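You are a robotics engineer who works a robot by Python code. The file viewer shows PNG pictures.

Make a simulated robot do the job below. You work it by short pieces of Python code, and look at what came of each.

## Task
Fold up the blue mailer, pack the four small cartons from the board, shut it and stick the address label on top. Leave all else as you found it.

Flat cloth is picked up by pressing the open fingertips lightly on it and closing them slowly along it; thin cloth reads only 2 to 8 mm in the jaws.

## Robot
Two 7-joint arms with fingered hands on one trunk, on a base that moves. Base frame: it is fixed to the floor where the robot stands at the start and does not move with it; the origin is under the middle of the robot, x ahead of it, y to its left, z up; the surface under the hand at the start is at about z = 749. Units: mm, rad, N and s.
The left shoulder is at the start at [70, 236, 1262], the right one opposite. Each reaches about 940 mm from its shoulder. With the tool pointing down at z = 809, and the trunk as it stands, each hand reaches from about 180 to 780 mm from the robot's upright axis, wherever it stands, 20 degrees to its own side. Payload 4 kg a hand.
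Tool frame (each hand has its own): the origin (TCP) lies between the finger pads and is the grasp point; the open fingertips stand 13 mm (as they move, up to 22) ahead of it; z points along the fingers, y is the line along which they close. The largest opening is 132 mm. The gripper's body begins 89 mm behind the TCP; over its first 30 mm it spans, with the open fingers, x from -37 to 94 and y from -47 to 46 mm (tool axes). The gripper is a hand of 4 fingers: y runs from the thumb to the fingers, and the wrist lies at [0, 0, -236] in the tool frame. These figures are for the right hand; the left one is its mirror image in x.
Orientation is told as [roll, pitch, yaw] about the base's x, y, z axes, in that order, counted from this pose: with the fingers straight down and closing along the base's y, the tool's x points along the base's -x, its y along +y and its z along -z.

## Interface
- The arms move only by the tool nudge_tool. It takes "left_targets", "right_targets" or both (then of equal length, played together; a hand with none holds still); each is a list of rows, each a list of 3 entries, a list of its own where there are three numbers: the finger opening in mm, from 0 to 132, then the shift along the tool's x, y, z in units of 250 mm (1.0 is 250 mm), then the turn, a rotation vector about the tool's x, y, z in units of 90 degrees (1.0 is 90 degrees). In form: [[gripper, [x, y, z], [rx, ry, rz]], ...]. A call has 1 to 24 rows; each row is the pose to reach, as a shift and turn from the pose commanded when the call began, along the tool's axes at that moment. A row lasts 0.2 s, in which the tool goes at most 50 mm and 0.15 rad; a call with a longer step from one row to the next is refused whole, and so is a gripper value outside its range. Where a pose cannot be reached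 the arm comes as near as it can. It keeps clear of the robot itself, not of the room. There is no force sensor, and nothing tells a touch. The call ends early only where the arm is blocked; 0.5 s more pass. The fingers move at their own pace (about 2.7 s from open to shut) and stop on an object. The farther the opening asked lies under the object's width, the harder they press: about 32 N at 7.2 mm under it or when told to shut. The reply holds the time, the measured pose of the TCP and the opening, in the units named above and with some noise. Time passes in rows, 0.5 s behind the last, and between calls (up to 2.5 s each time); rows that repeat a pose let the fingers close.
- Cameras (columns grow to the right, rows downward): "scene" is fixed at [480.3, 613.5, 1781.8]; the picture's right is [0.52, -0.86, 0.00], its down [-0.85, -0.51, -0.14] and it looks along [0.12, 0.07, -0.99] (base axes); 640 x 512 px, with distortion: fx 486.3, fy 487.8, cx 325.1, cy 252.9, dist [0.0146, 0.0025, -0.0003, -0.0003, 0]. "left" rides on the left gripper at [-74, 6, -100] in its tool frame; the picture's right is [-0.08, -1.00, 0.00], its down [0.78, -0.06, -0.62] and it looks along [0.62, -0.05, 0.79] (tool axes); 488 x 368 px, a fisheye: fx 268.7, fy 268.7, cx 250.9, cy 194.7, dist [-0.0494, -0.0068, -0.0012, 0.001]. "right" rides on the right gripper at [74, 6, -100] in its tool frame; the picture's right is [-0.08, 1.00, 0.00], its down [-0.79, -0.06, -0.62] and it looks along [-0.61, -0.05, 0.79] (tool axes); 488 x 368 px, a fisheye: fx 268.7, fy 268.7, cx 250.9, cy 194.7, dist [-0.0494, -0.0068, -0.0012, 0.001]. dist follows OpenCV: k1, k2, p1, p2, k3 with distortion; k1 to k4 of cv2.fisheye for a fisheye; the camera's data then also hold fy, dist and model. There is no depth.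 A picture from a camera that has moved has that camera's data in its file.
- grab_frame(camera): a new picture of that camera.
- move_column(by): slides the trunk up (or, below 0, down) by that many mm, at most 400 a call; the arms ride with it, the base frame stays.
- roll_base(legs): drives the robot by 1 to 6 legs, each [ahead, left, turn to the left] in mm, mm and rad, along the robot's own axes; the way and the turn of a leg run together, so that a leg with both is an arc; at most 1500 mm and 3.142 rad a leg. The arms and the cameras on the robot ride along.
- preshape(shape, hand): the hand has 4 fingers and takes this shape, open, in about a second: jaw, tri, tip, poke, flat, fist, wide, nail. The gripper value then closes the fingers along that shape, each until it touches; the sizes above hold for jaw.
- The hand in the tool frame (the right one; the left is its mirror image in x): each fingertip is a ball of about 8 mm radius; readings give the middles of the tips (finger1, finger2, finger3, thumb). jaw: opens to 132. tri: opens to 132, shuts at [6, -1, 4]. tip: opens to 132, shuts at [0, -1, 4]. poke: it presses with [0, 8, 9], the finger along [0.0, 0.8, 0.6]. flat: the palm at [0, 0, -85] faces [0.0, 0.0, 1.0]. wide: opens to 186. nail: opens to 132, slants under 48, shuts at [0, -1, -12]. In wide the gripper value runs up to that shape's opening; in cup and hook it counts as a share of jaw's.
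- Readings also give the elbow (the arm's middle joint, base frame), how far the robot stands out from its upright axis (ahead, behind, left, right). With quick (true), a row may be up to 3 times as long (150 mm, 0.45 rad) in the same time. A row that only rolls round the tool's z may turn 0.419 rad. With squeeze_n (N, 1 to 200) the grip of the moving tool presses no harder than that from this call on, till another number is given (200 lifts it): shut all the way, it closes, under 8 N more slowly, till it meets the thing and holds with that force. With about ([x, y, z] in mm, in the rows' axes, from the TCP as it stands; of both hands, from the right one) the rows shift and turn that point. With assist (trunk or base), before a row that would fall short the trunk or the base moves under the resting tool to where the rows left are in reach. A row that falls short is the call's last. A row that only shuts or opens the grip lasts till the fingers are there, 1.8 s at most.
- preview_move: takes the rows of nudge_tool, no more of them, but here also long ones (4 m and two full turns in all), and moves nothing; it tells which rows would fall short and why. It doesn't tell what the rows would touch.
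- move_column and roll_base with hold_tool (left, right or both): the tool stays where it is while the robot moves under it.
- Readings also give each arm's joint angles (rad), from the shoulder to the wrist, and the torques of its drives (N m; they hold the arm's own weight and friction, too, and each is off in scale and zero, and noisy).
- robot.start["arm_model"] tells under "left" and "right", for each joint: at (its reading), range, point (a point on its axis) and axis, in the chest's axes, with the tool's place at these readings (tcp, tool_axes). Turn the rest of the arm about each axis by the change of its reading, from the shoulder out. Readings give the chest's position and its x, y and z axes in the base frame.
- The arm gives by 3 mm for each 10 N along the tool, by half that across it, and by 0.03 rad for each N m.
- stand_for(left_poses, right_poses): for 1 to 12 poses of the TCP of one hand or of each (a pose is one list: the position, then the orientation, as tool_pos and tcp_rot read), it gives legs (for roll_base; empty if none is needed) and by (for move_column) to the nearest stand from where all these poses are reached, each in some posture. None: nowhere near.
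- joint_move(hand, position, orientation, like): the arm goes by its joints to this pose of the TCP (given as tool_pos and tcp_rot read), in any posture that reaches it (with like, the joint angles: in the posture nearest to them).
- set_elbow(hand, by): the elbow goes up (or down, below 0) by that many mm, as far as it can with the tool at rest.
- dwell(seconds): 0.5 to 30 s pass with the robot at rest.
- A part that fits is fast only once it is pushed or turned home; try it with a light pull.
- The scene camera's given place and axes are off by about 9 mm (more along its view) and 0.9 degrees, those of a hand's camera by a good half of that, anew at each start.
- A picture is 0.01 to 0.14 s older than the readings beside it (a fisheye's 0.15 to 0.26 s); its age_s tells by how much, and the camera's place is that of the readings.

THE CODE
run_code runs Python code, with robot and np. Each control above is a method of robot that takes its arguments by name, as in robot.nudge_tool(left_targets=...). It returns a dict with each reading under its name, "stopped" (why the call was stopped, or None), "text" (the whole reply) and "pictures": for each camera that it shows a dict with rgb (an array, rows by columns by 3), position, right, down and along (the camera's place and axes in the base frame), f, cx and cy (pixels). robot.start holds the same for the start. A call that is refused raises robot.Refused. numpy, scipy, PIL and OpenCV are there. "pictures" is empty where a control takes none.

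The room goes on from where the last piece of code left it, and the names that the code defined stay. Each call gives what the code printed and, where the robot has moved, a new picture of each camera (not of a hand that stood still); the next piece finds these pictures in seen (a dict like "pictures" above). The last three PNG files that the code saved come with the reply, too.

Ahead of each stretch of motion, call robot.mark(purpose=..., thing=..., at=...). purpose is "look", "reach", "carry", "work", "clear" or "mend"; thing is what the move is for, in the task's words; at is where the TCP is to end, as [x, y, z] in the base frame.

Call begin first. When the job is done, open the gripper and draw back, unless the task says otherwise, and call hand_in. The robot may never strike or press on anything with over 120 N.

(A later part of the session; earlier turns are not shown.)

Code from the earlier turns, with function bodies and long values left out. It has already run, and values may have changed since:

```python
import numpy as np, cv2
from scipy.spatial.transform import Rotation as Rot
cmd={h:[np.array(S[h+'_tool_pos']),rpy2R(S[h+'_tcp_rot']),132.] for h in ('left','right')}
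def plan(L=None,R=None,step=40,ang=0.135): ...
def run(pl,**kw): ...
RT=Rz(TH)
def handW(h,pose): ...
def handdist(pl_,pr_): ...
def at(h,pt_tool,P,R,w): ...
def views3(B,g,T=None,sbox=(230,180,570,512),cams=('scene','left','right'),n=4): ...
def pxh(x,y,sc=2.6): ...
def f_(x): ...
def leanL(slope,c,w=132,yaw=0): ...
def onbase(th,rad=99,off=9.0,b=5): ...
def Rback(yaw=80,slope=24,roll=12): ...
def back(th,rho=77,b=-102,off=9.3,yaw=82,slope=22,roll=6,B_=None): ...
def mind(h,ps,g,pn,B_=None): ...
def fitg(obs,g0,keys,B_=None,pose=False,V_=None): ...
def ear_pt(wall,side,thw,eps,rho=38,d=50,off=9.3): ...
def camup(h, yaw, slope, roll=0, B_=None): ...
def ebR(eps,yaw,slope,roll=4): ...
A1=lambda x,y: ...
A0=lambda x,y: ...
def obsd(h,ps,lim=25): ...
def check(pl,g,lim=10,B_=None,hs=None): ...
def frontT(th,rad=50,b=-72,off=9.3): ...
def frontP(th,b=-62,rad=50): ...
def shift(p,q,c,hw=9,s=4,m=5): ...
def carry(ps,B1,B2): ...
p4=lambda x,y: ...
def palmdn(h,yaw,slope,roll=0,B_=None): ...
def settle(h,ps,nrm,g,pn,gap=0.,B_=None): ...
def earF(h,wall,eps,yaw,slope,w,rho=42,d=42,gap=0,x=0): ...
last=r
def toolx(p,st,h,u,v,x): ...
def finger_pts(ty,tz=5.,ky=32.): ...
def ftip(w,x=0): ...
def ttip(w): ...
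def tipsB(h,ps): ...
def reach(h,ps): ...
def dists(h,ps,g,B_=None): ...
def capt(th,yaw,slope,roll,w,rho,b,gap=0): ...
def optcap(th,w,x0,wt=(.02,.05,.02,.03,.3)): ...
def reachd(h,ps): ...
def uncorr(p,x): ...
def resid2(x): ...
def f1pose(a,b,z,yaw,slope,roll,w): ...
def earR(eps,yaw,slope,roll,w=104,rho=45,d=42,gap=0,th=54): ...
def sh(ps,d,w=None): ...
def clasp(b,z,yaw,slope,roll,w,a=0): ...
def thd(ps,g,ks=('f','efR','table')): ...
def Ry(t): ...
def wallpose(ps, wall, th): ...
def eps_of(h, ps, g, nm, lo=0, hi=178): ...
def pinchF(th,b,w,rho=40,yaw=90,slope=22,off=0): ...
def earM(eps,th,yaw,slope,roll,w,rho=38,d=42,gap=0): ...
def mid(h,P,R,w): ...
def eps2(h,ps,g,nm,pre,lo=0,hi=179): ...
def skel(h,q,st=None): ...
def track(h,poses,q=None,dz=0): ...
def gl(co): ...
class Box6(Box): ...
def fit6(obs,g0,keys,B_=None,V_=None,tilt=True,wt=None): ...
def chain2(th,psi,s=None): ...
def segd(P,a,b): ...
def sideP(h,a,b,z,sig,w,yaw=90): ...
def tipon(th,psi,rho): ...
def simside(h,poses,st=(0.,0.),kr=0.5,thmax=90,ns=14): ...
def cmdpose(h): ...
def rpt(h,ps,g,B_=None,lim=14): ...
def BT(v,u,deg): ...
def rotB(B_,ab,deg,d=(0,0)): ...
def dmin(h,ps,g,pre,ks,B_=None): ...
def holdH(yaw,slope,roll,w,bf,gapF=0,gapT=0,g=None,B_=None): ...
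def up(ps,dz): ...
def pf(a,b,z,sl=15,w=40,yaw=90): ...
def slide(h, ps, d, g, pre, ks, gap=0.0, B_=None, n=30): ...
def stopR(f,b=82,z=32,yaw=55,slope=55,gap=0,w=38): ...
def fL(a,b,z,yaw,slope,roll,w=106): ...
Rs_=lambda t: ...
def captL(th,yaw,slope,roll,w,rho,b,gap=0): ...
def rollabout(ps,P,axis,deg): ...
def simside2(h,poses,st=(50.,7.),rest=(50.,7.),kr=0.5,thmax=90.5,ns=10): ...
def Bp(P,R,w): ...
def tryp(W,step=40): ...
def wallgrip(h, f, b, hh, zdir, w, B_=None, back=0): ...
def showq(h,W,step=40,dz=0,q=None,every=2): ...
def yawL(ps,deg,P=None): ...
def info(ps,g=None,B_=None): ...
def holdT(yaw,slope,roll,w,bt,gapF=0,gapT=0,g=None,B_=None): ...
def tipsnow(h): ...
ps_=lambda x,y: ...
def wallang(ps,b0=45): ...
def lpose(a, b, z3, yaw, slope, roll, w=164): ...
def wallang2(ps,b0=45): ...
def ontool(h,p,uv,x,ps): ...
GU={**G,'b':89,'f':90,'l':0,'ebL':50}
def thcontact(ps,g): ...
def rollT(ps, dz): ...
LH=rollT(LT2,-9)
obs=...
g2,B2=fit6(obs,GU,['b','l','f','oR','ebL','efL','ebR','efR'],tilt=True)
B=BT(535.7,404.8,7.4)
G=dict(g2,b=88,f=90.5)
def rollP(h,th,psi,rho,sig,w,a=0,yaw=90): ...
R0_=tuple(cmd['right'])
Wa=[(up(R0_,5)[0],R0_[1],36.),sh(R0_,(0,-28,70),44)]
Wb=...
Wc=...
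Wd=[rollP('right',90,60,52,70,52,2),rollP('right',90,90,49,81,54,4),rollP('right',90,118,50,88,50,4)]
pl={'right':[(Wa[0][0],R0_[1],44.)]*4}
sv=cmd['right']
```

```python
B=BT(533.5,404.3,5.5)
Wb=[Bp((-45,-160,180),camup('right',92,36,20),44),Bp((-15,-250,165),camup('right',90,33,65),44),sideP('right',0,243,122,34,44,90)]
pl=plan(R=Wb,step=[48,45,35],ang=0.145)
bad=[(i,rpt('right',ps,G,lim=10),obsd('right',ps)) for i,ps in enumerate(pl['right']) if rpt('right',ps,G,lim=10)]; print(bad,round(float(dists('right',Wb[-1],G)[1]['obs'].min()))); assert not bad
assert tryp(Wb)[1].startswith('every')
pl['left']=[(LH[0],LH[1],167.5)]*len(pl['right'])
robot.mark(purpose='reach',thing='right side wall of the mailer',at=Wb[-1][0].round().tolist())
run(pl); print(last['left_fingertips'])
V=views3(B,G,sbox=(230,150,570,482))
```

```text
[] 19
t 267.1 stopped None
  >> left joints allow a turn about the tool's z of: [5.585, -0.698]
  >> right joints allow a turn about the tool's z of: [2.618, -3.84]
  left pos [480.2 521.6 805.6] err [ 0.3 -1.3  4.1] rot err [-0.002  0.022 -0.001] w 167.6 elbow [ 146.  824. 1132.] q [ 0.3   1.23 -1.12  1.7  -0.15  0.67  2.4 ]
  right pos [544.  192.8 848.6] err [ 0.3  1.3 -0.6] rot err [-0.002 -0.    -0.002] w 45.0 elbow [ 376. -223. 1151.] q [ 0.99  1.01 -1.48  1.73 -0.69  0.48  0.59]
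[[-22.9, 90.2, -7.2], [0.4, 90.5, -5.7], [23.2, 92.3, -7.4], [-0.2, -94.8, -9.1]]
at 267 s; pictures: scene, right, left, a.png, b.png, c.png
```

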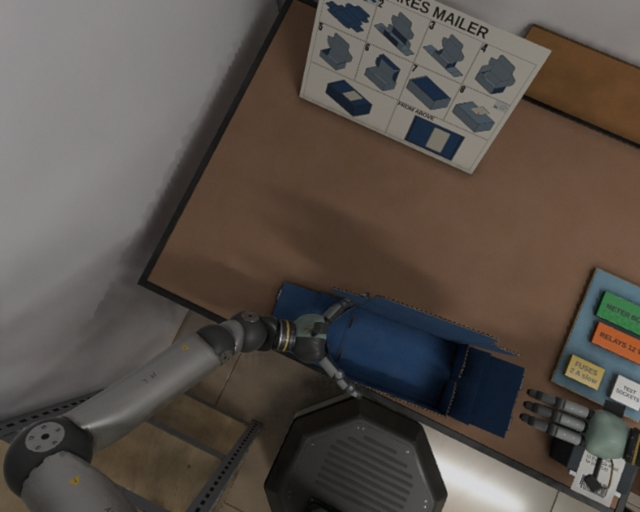

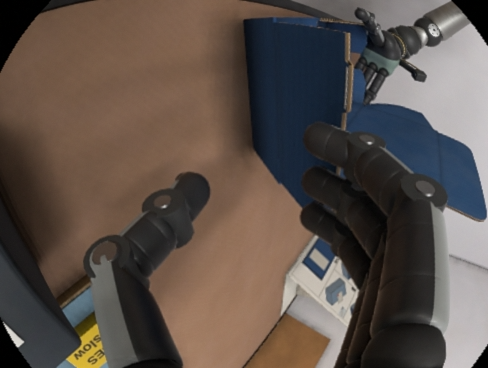

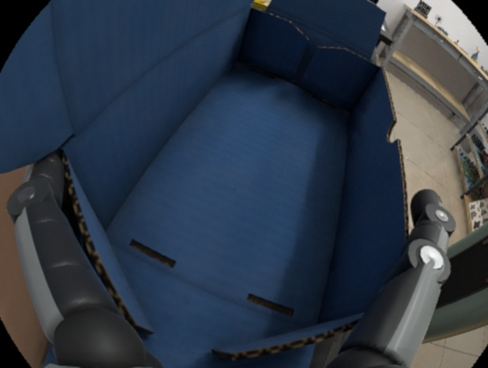

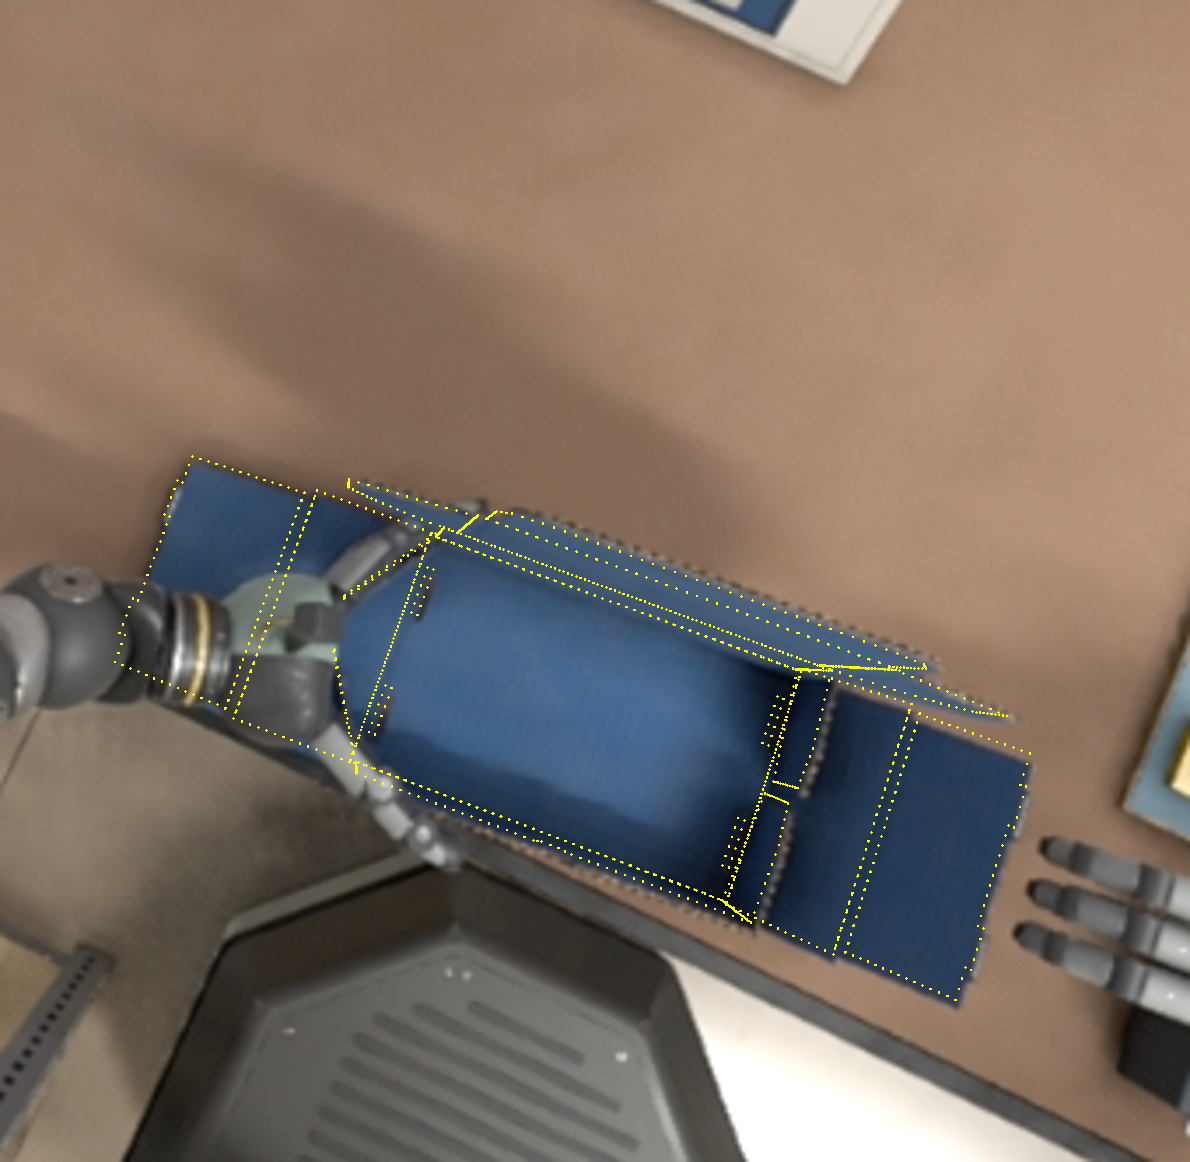

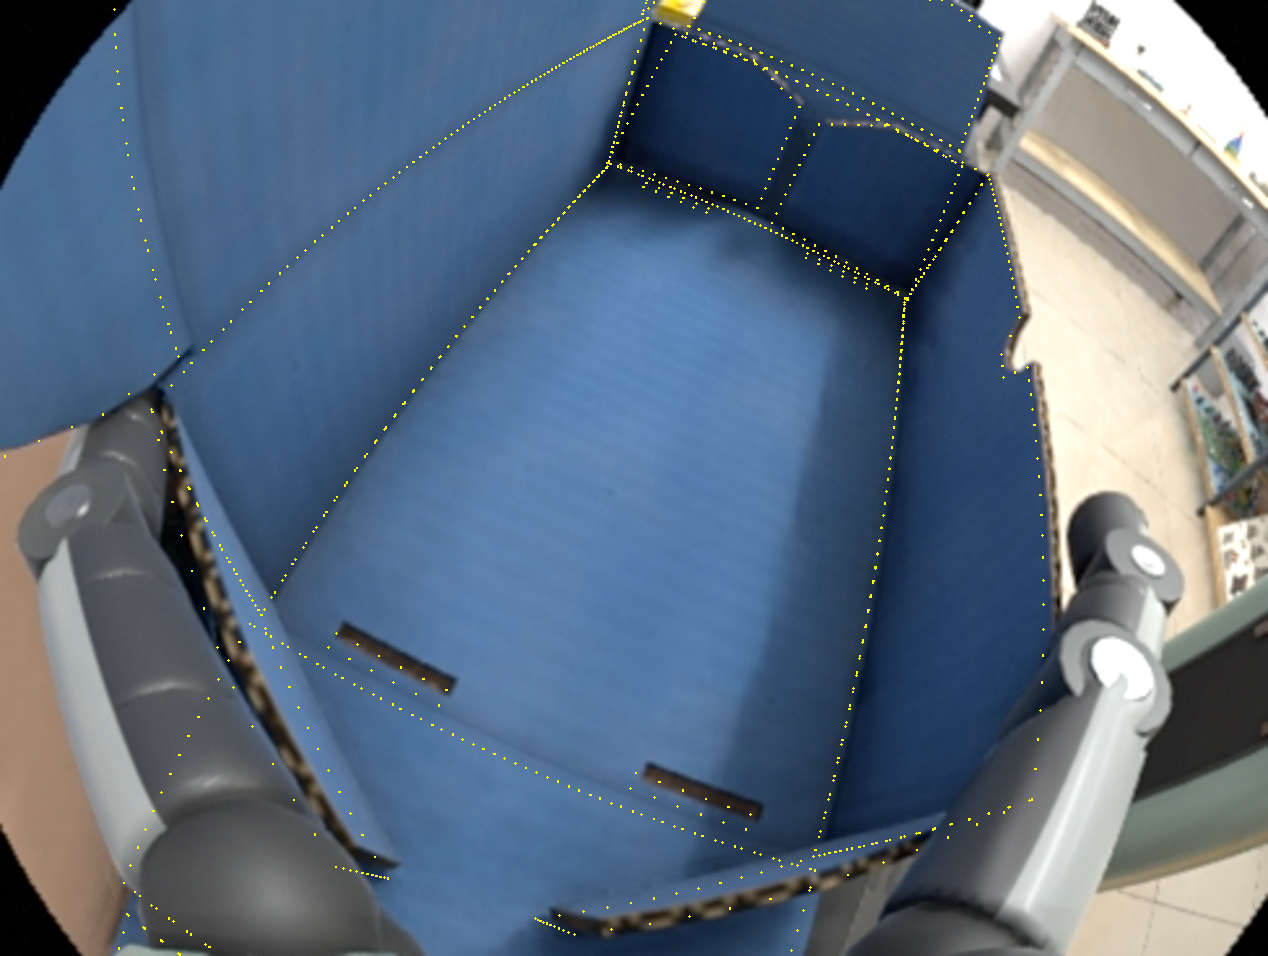

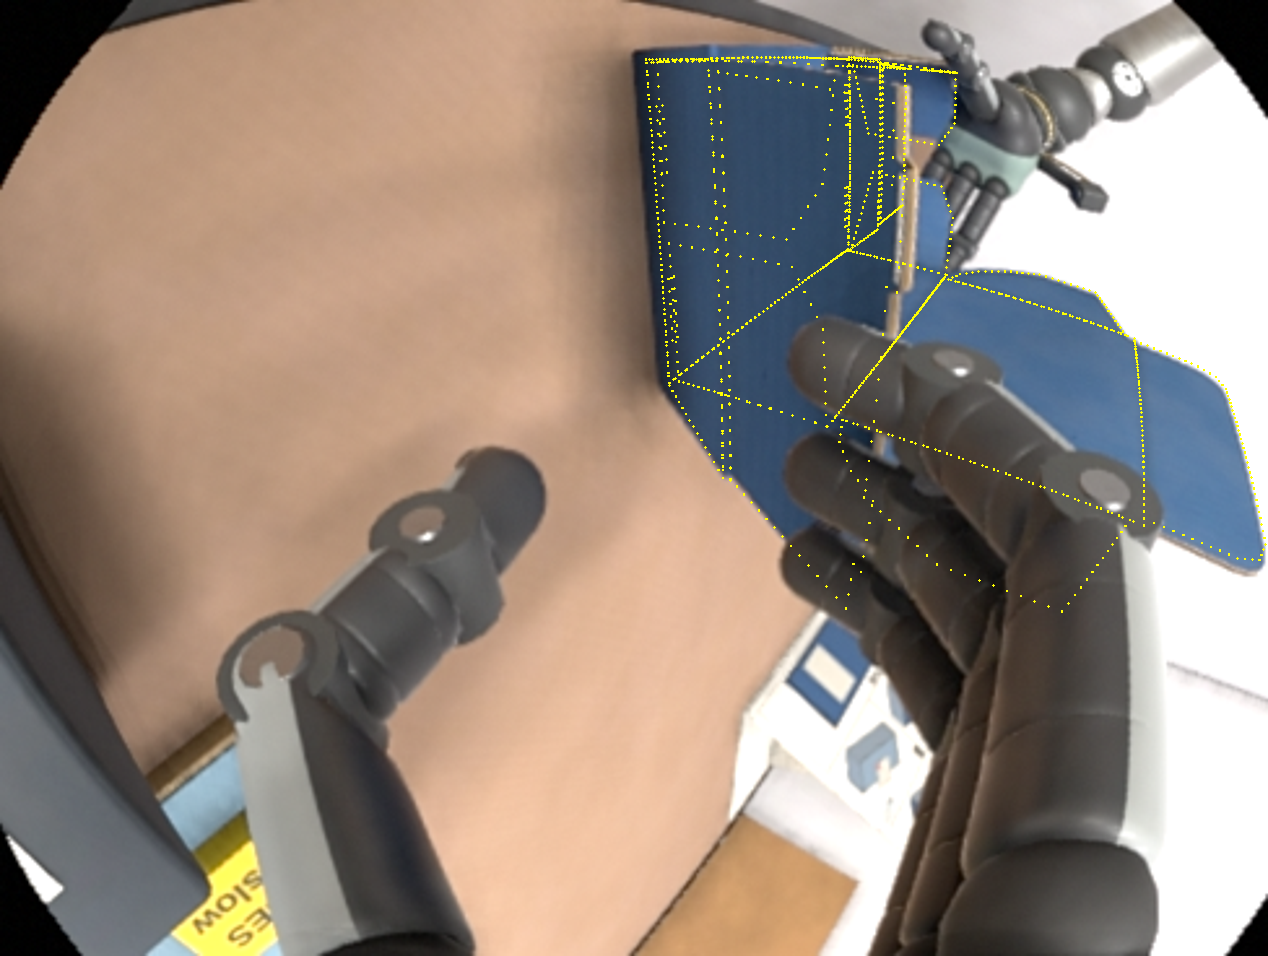

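```python
obs=[('left','b',2,pxh(158,388)),('left','b',3,pxh(652,20)),('left','base',3,pxh(611,165)),('left','base',0,pxh(907,300)),('left','slot0L',None,pxh(397,658)),('left','slot1L',None,pxh(702,791)),('left','f',3,pxh(1037,365)),('left','f',7,pxh(991,177)),('left','efR',2,pxh(826,122)),('left','ebR',2,pxh(802,100)),('left','iR',11,pxh(1002,37)),
('right','oR',0,pxh(634,52)),('right','oR',1,pxh(662,386)),('right','oR',3,pxh(710,45)),
('scene','wR',5,ps_(1013,717)),('scene','iL',2,ps_(189,459)),('scene','iR',2,ps_(1031,767)),('scene','iR',11,ps_(958,1006)),('scene','ebR',2,ps_(806,793)),('scene','t',6,ps_(937,665)),('scene','f',7,ps_(754,929))]
g2,B2=fit6(obs,G,['b','l','f','oR','iR','ebR','efR'],tilt=False)
print(B2.o@RT, np.degrees(Rot.from_matrix(RT.T@B2.R).as_rotvec()))
```

```text
{'b': 85.7, 'f': 90.3, 'efR': 84.4, 'ebR': 83.9, 'efL': 58.8, 'ebL': 53.8, 'l': 2.6, 'oR': 49.6, 'sR': 4, 'iR': 1.6, 'wL': 2.2} shift [-2.1 -3.2 -0. ] rot [ 0.   -0.   -0.32] 
res [ 0.8  0.7 -0.9 -1.3  3.1 -0.8  1.2 -0.7  0.5  0.6 -0.1  0.8 -1.4 -0.   1.2 -0.4  0.7  0.6  0.7 -0.2  1.4  1.   2.8  0.6  1.  -0.9 -0.   1.8  0.9  0.1  4.8  0.1  1.4 -3.1 -0.1  1.   0.1 -0.7 -2.4
 -0.7  0.2  0.5]
[531.70519765 400.93706701 749.29973997] [ 0.00336785 -0.00066082  5.18413296]
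at 267 s; pictures: none, as the robot has not moved
```

```python
B=BT(531.7,401.0,5.2); G=dict(g2)
Wc=[rollP('right',53,6,65,32,44),rollP('right',66,6,64,34,44),rollP('right',80,7,62,39,44),rollP('right',90,9,60,46,44),rollP('right',90,32,55,58,44)]
assert tryp(Wc)[1].startswith('every')
pl=plan(R=Wc,step=[25,16,16,14,12]); print(len(pl['right']),[obsd('right',p) for p in pl['right'] if obsd('right',p)])
robot.mark(purpose='work',thing='right side wall of the mailer',at=Wc[-1][0].round().tolist())
run(pl); print(last['left_fingertips'],last['right_fingertips'])
V=views3(B,dict(G,oR=90,sR=16,iR=16,efR=90,ebR=90),sbox=(230,150,570,482))
```

```text
12 []
t 269.9 stopped None
  >> right joints allow a turn about the tool's z of: [1.92, -4.363]
  left pos [480.2 521.6 805.6] err [ 0.3 -1.3  4.1] rot err [-0.002  0.024 -0.001] w 167.5 elbow [ 148.  828. 1134.] q [ 0.3   1.23 -1.12  1.7  -0.15  0.67  2.4 ]
  right pos [516.1 327.7 872.3] err [0.6 1.5 0.9] rot err [-0.001  0.002 -0.002] w 44.5 elbow [ 472. -108. 1159.] q [ 1.21  0.61 -1.5   1.9  -1.01 -0.09  1.09]
[[-23.2, 90.4, -5.6], [0.4, 90.5, -5.7], [23.2, 92.3, -7.4], [-0.2, -94.8, -9.1]] [[23.9, 29.0, 4.8], [0.0, 28.6, 5.5], [-23.2, 29.5, 5.4], [-0.1, -32.3, 3.1]]
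at 270 s; pictures: scene, right, a.png, b.png, c.png
```

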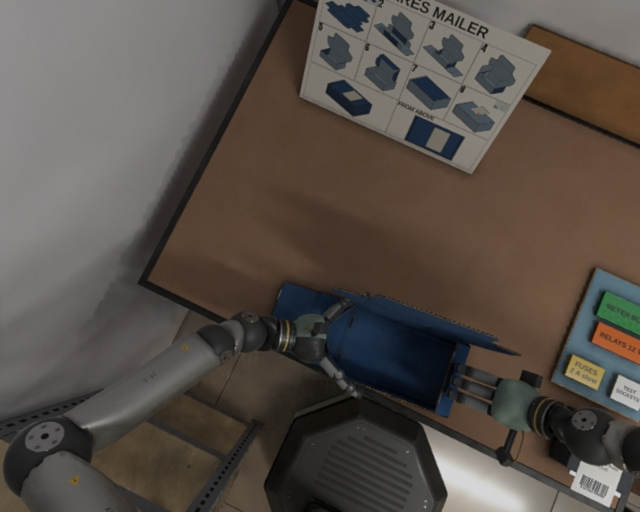

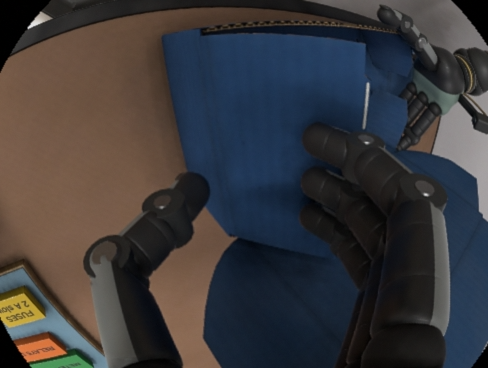

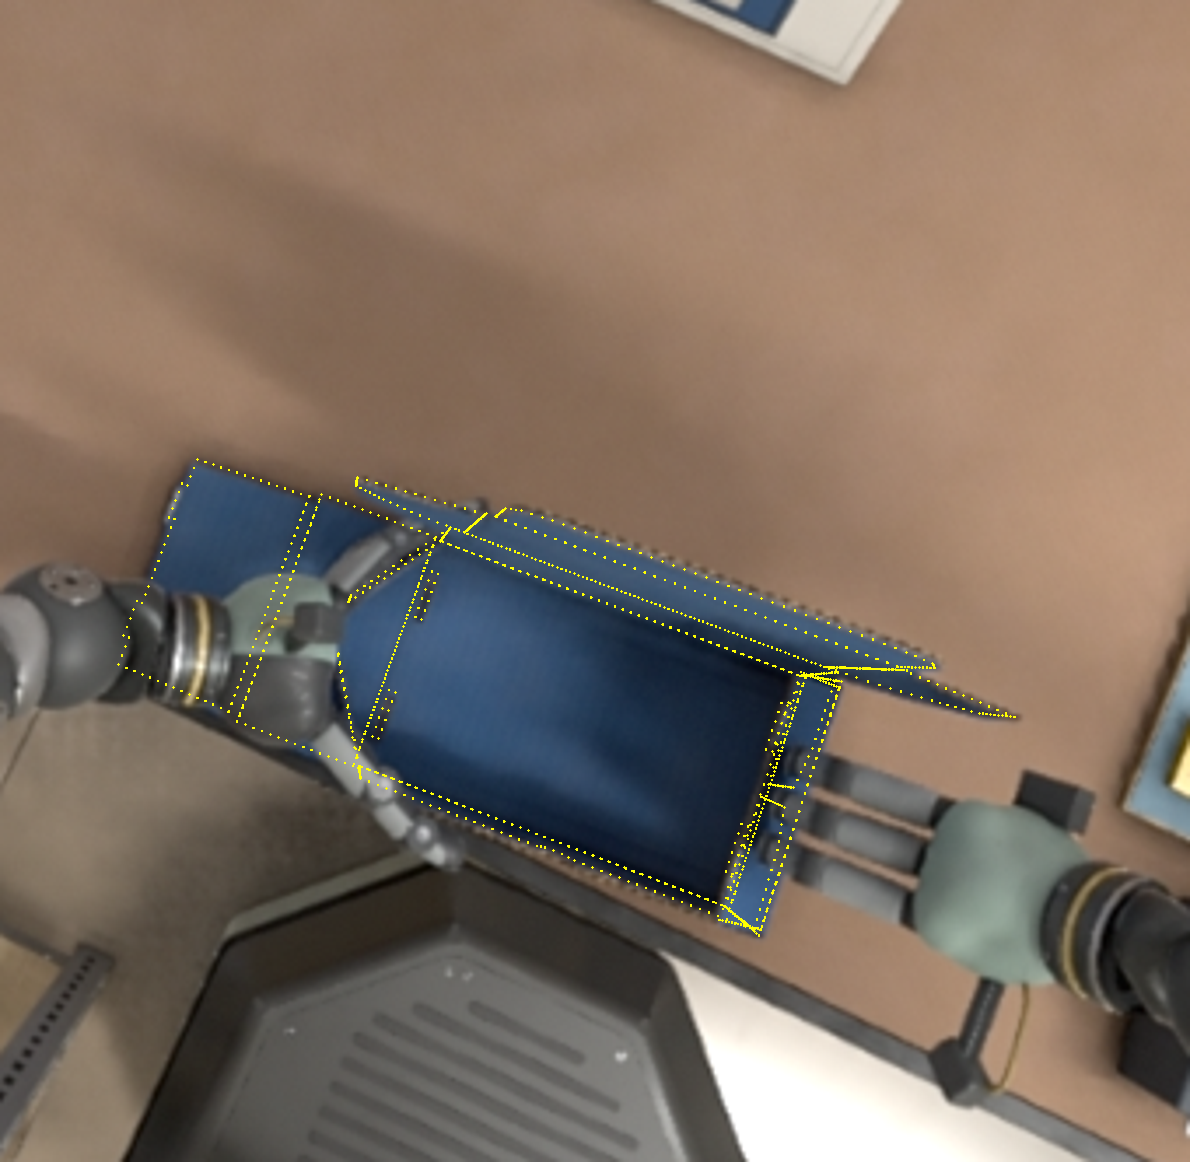

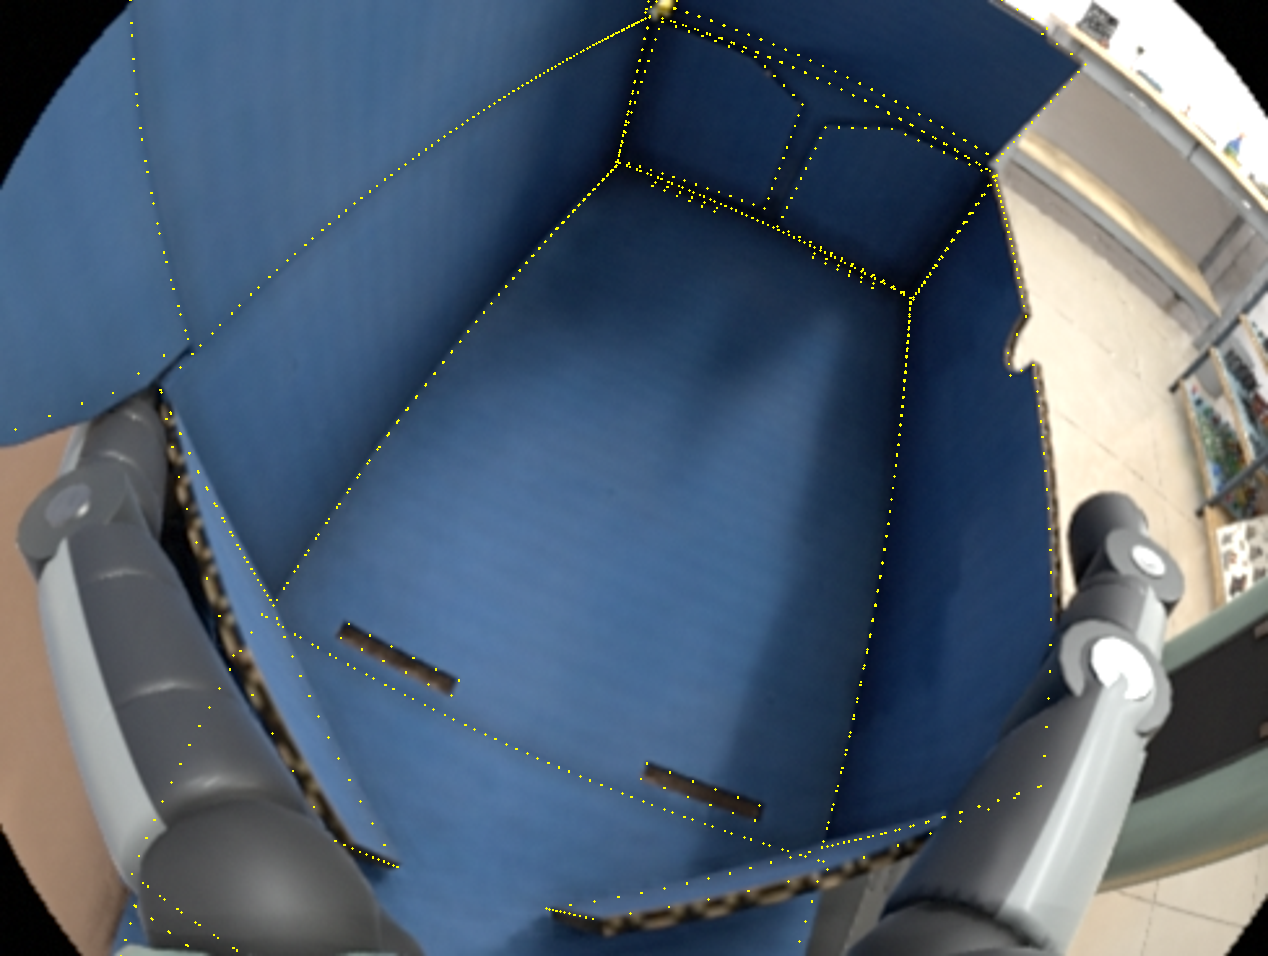

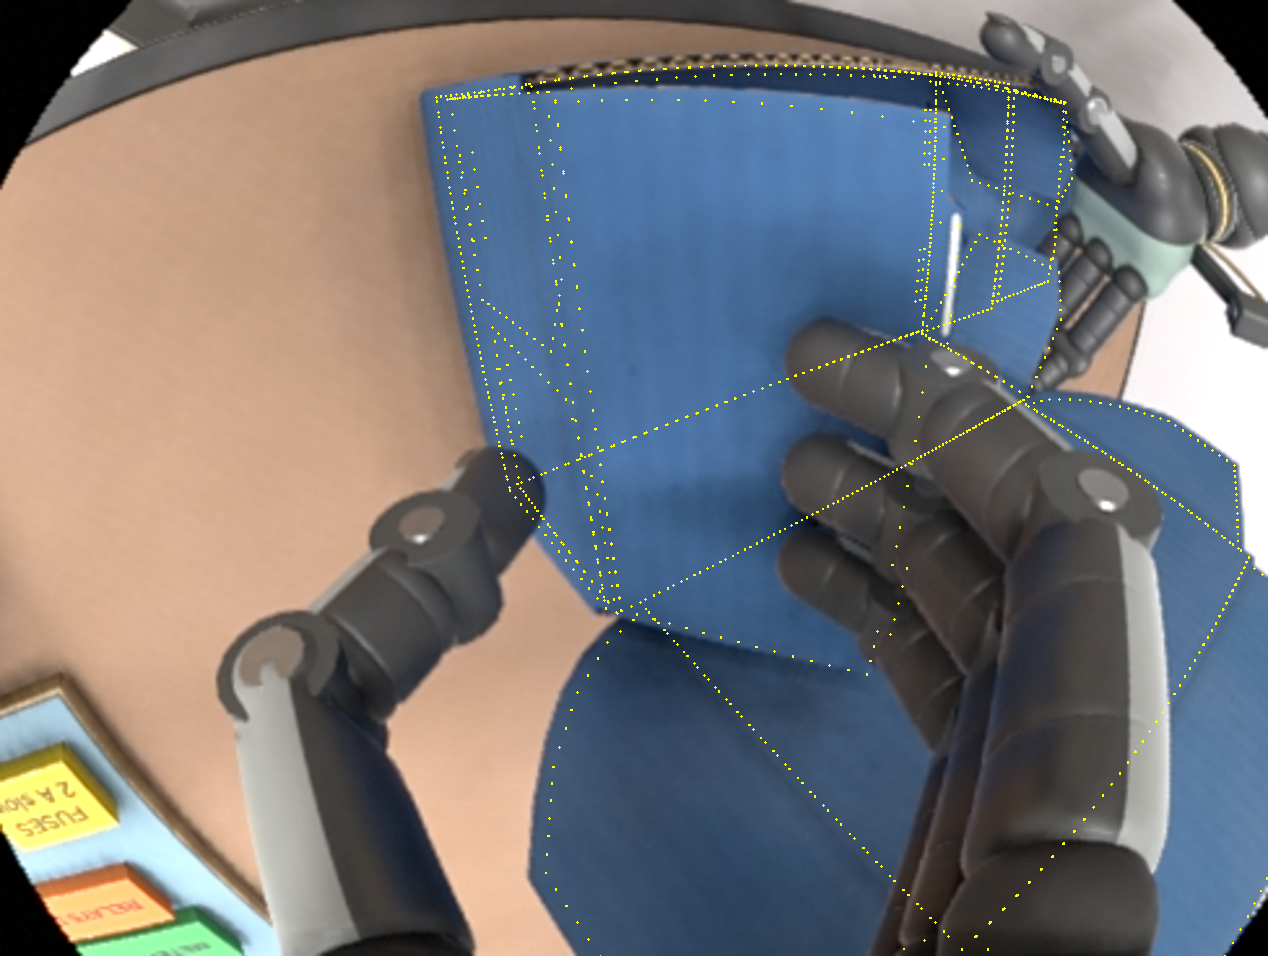

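```python
Wd=[rollP('right',90,60,52,70,52,0),rollP('right',90,90,49,81,52,0),rollP('right',90,120,50,88,52,0)]
print(simside2('right',[tuple(cmd['right'])]+Wd,st=(90,32),rest=(55,8),kr=4))
gg=dict(G,oR=90,sR=60,iR=60)
print([' '.join(x for x in rpt('right',p,gg,lim=25).split() if not any(k in x for k in ('/iR','/oR','/sR'))) for p in Wd])
assert tryp(Wd)[1].startswith('every')
pl=plan(R=Wd,step=11); pl['right']=[(p,R,52.) for p,R,w in pl['right']]; print(len(pl['right']))
robot.mark(purpose='work',thing='right inner wall of the mailer',at=Wd[-1][0].round().tolist())
run(pl); print(last['left_fingertips'],last['right_fingertips'])
V=views3(B,dict(gg,efR=90,ebR=90),sbox=(230,150,570,482))
```

```text
[(90.5, 31.0, 'f2tip', 0.1, 55, 'thtip', 30.9), (90.5, 59.0, 'f1tip', -0.1, 52, 'thtip', 19.3), (90.5, 89.5, 'f1tip', 0.0, 48, 'thtip', 7.4), (90.5, 119.5, 'f1tip', -0.3, 49, 'thtip', 7.4)]
['', 'thtip/ebR:13 thtip/efR:15', 'thtip/efR:5 thtip/ebR:6']
7
t 271.8 stopped None
  >> right joints allow a turn about the tool's z of: [1.571, -4.887]
  left pos [480.1 521.9 805.6] err [ 0.2 -1.   4.1] rot err [-0.002  0.024 -0.001] w 167.4 elbow [ 144.  826. 1133.] q [ 0.3   1.23 -1.12  1.7  -0.15  0.66  2.4 ]
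  right pos [510.7 352.4 816.1] err [-0.4  1.9  0.9] rot err [-0.     0.003  0.001] w 52.6 elbow [ 512.   70. 1211.] q [ 1.45  0.08 -1.84  1.6  -1.25 -0.13  1.43]
[[-23.2, 90.4, -5.6], [0.4, 90.5, -5.7], [23.2, 92.3, -7.4], [-0.1, -93.9, -8.7]] [[23.0, 34.7, 4.4], [-0.1, 34.0, 5.0], [-23.7, 33.8, 5.3], [0.9, -34.8, 3.4]]
at 272 s; pictures: scene, right, a.png, b.png, c.png
```

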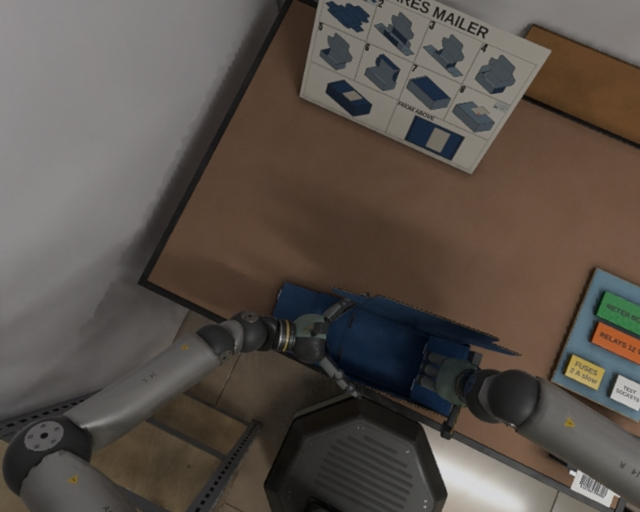

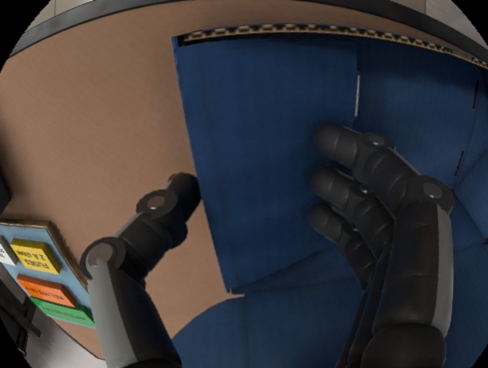

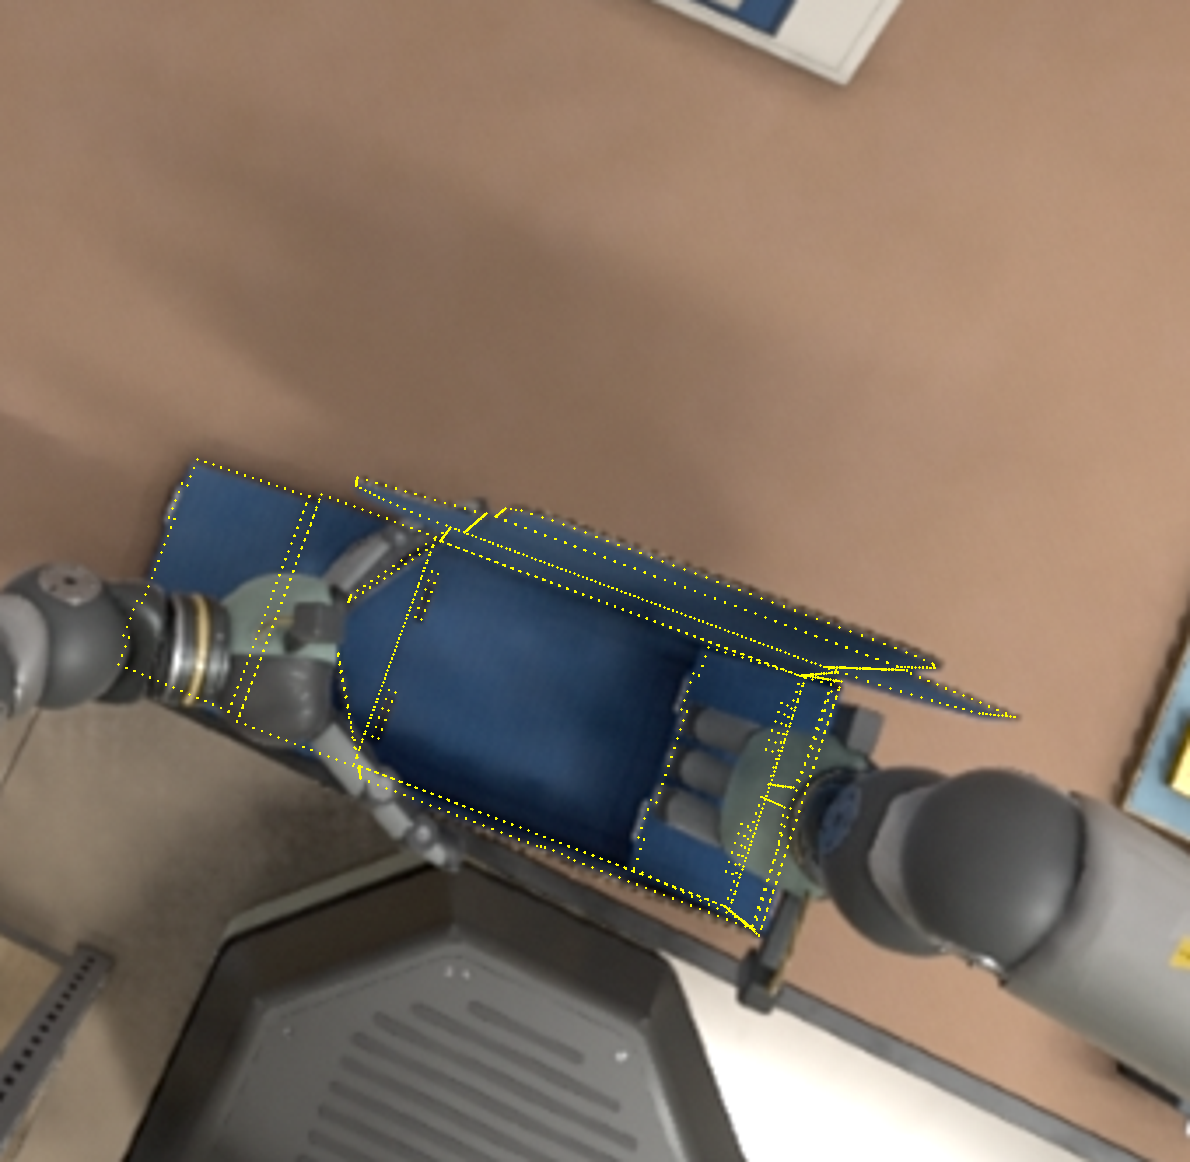

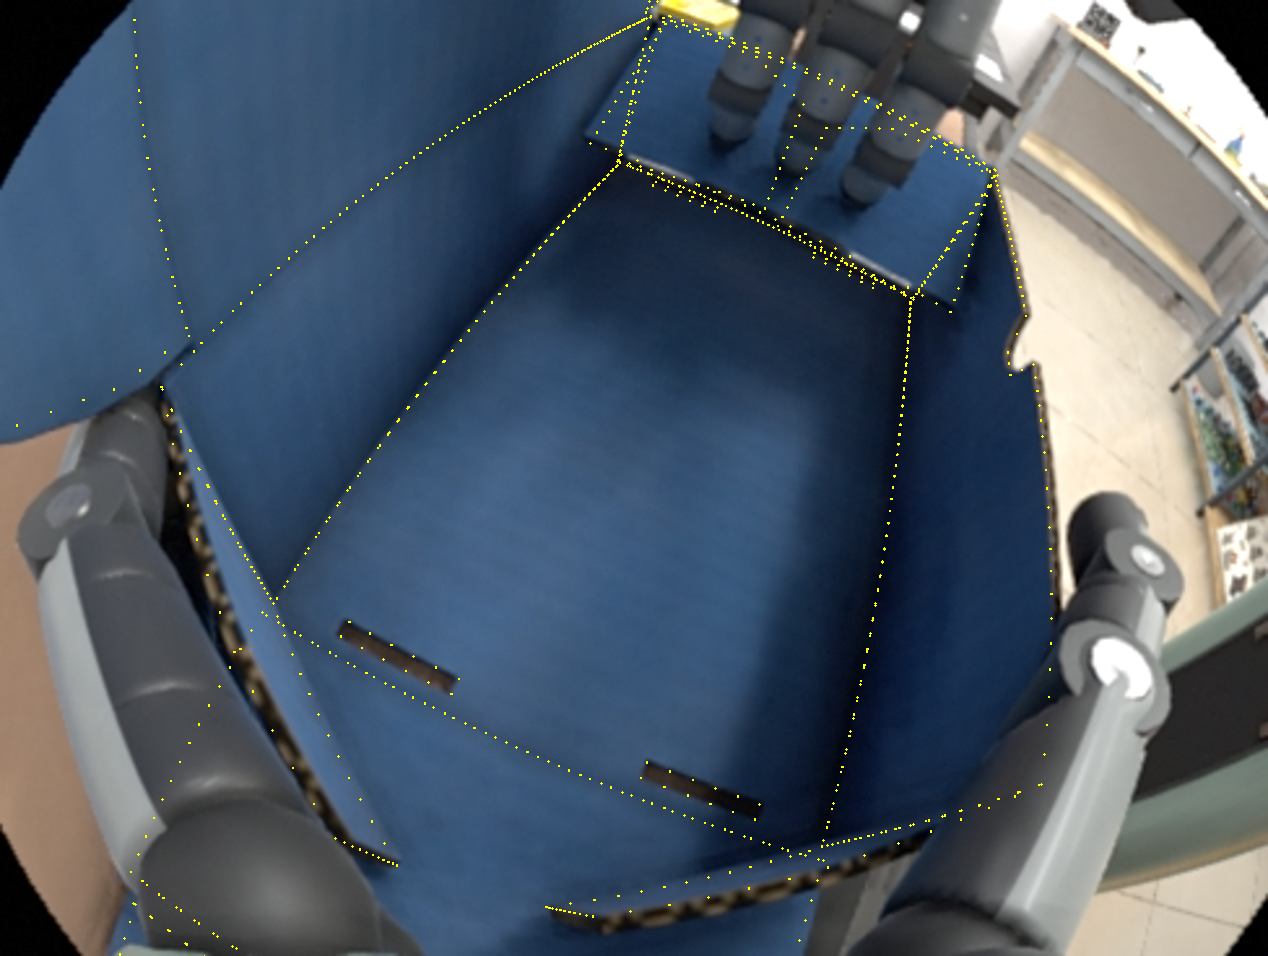

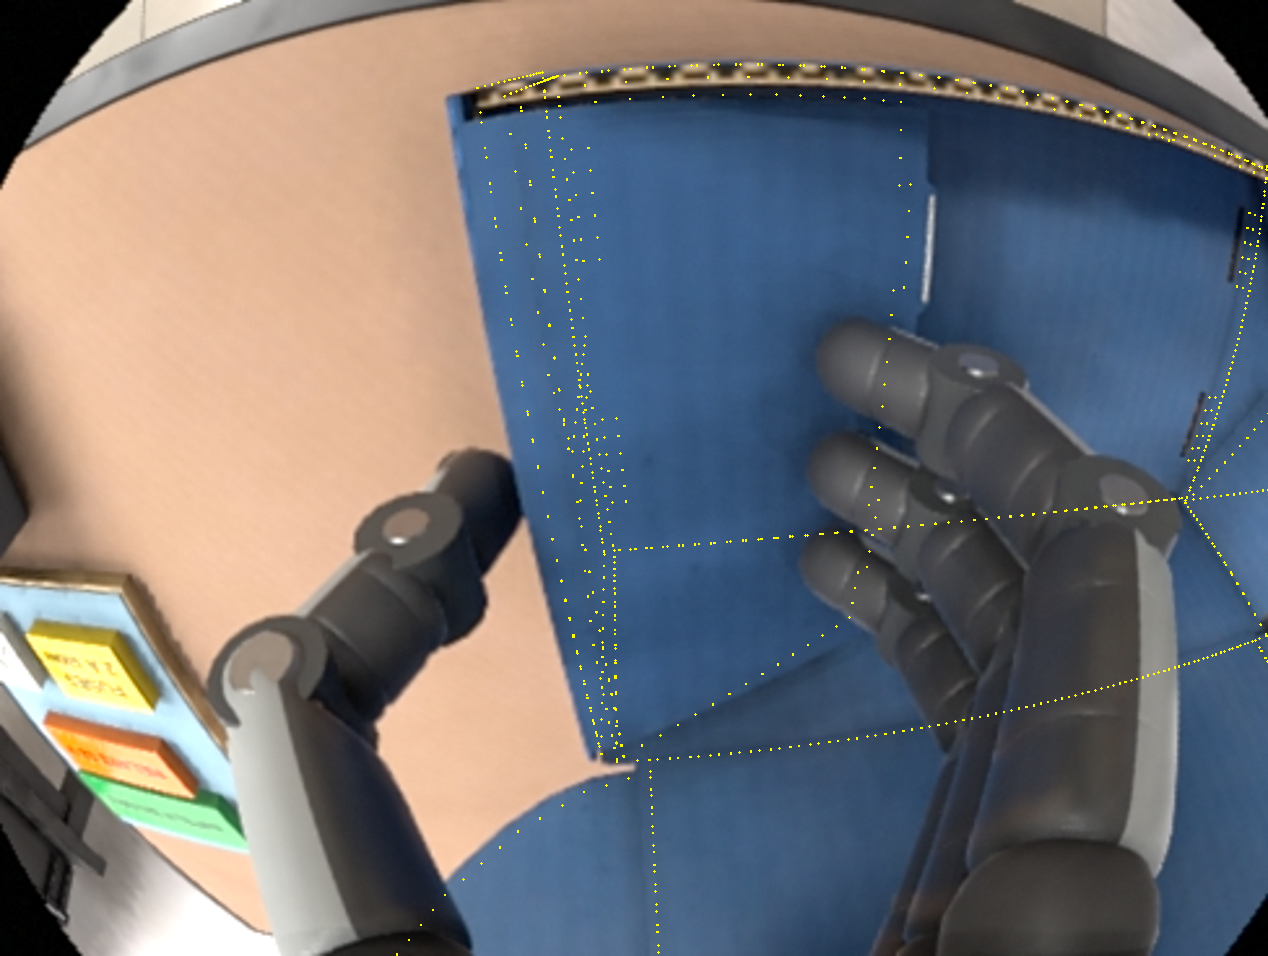

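```python
def thP(h,a,bt,z,w,sig=90): return at(h,ttip(w),B.p(a,bt*(1 if h=='left' else -1),z),palmdn(h,90,sig),w)
We=[thP('right',0,134,52,44),thP('right',0,132,41,37),thP('right',0,131,34,30),thP('right',0,130,31,22)]
print([tipsB('right',p)['f2tip'] for p in We]); print(simside2('right',[tuple(cmd['right'])]+We,st=(90,120),rest=(55,8),kr=4))
assert tryp(We)[1].startswith('every')
pl=plan(R=We,step=6.5); print(len(pl['right']),[round(p[2]) for p in pl['right']])
pl['right']=[(p,R,float(min(x for x in (44,37,30,22) if x>=w-3.9) if w<48 else 44)) for p,R,w in pl['right']]; print([p[2] for p in pl['right']])
robot.mark(purpose='work',thing='right inner wall of the mailer',at=We[-1][0].round().tolist())
run(pl); print(last['left_fingertips'],last['right_fingertips'])
V=views3(B,dict(G,oR=90,sR=80,iR=80,efR=90,ebR=90),sbox=(230,150,570,482))
```

```text
[[-0.0, -72.0, 51.0], [-0.0, -77.0, 40.0], [-0.0, -83.0, 33.0], [0.0, -90.0, 30.0]]
[(90.5, 119.5, 'f1tip', -0.3, 49, 'thtip', 7.4), (86.25, 135.0, 'f3tip', -0.3, 52, 'thtip', 3.2), (83.5, 146.5, 'f1tip', -0.4, 57, 'thtip', -0.1), (83.5, 155.5, 'f1tip', -0.3, 57, 'thtip', -0.3), (84.5, 163.5, 'f2tip', -0.2, 54, 'thtip', -0.4)]
7 [48, 44, 40, 37, 34, 30, 22]
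[44.0, 44.0, 37.0, 37.0, 30.0, 30.0, 22.0]
t 273.7 stopped None
  >> right joints allow a turn about the tool's z of: [1.571, -4.712]
  left pos [479.9 521.8 805.6] err [-0.  -1.1  4.1] rot err [-0.002  0.024 -0.001] w 167.4 elbow [ 148.  825. 1132.] q [ 0.3   1.23 -1.12  1.7  -0.15  0.67  2.4 ]
  right pos [512.7 340.2 791.6] err [-0.3  0.   7.3] rot err [ 0.    -0.002 -0.001] w 26.8 elbow [ 512.   72. 1195.] q [ 1.41  0.07 -1.88  1.56 -1.24 -0.16  1.41]
[[-23.2, 90.4, -5.6], [0.4, 90.5, -5.7], [23.2, 92.3, -7.4], [-0.1, -93.9, -8.7]] [[22.7, 17.6, 4.2], [-0.3, 18.0, 3.7], [-23.7, 17.7, 4.0], [-0.5, -17.5, 1.2]]
at 274 s; pictures: scene, right, a.png, b.png, c.png
```

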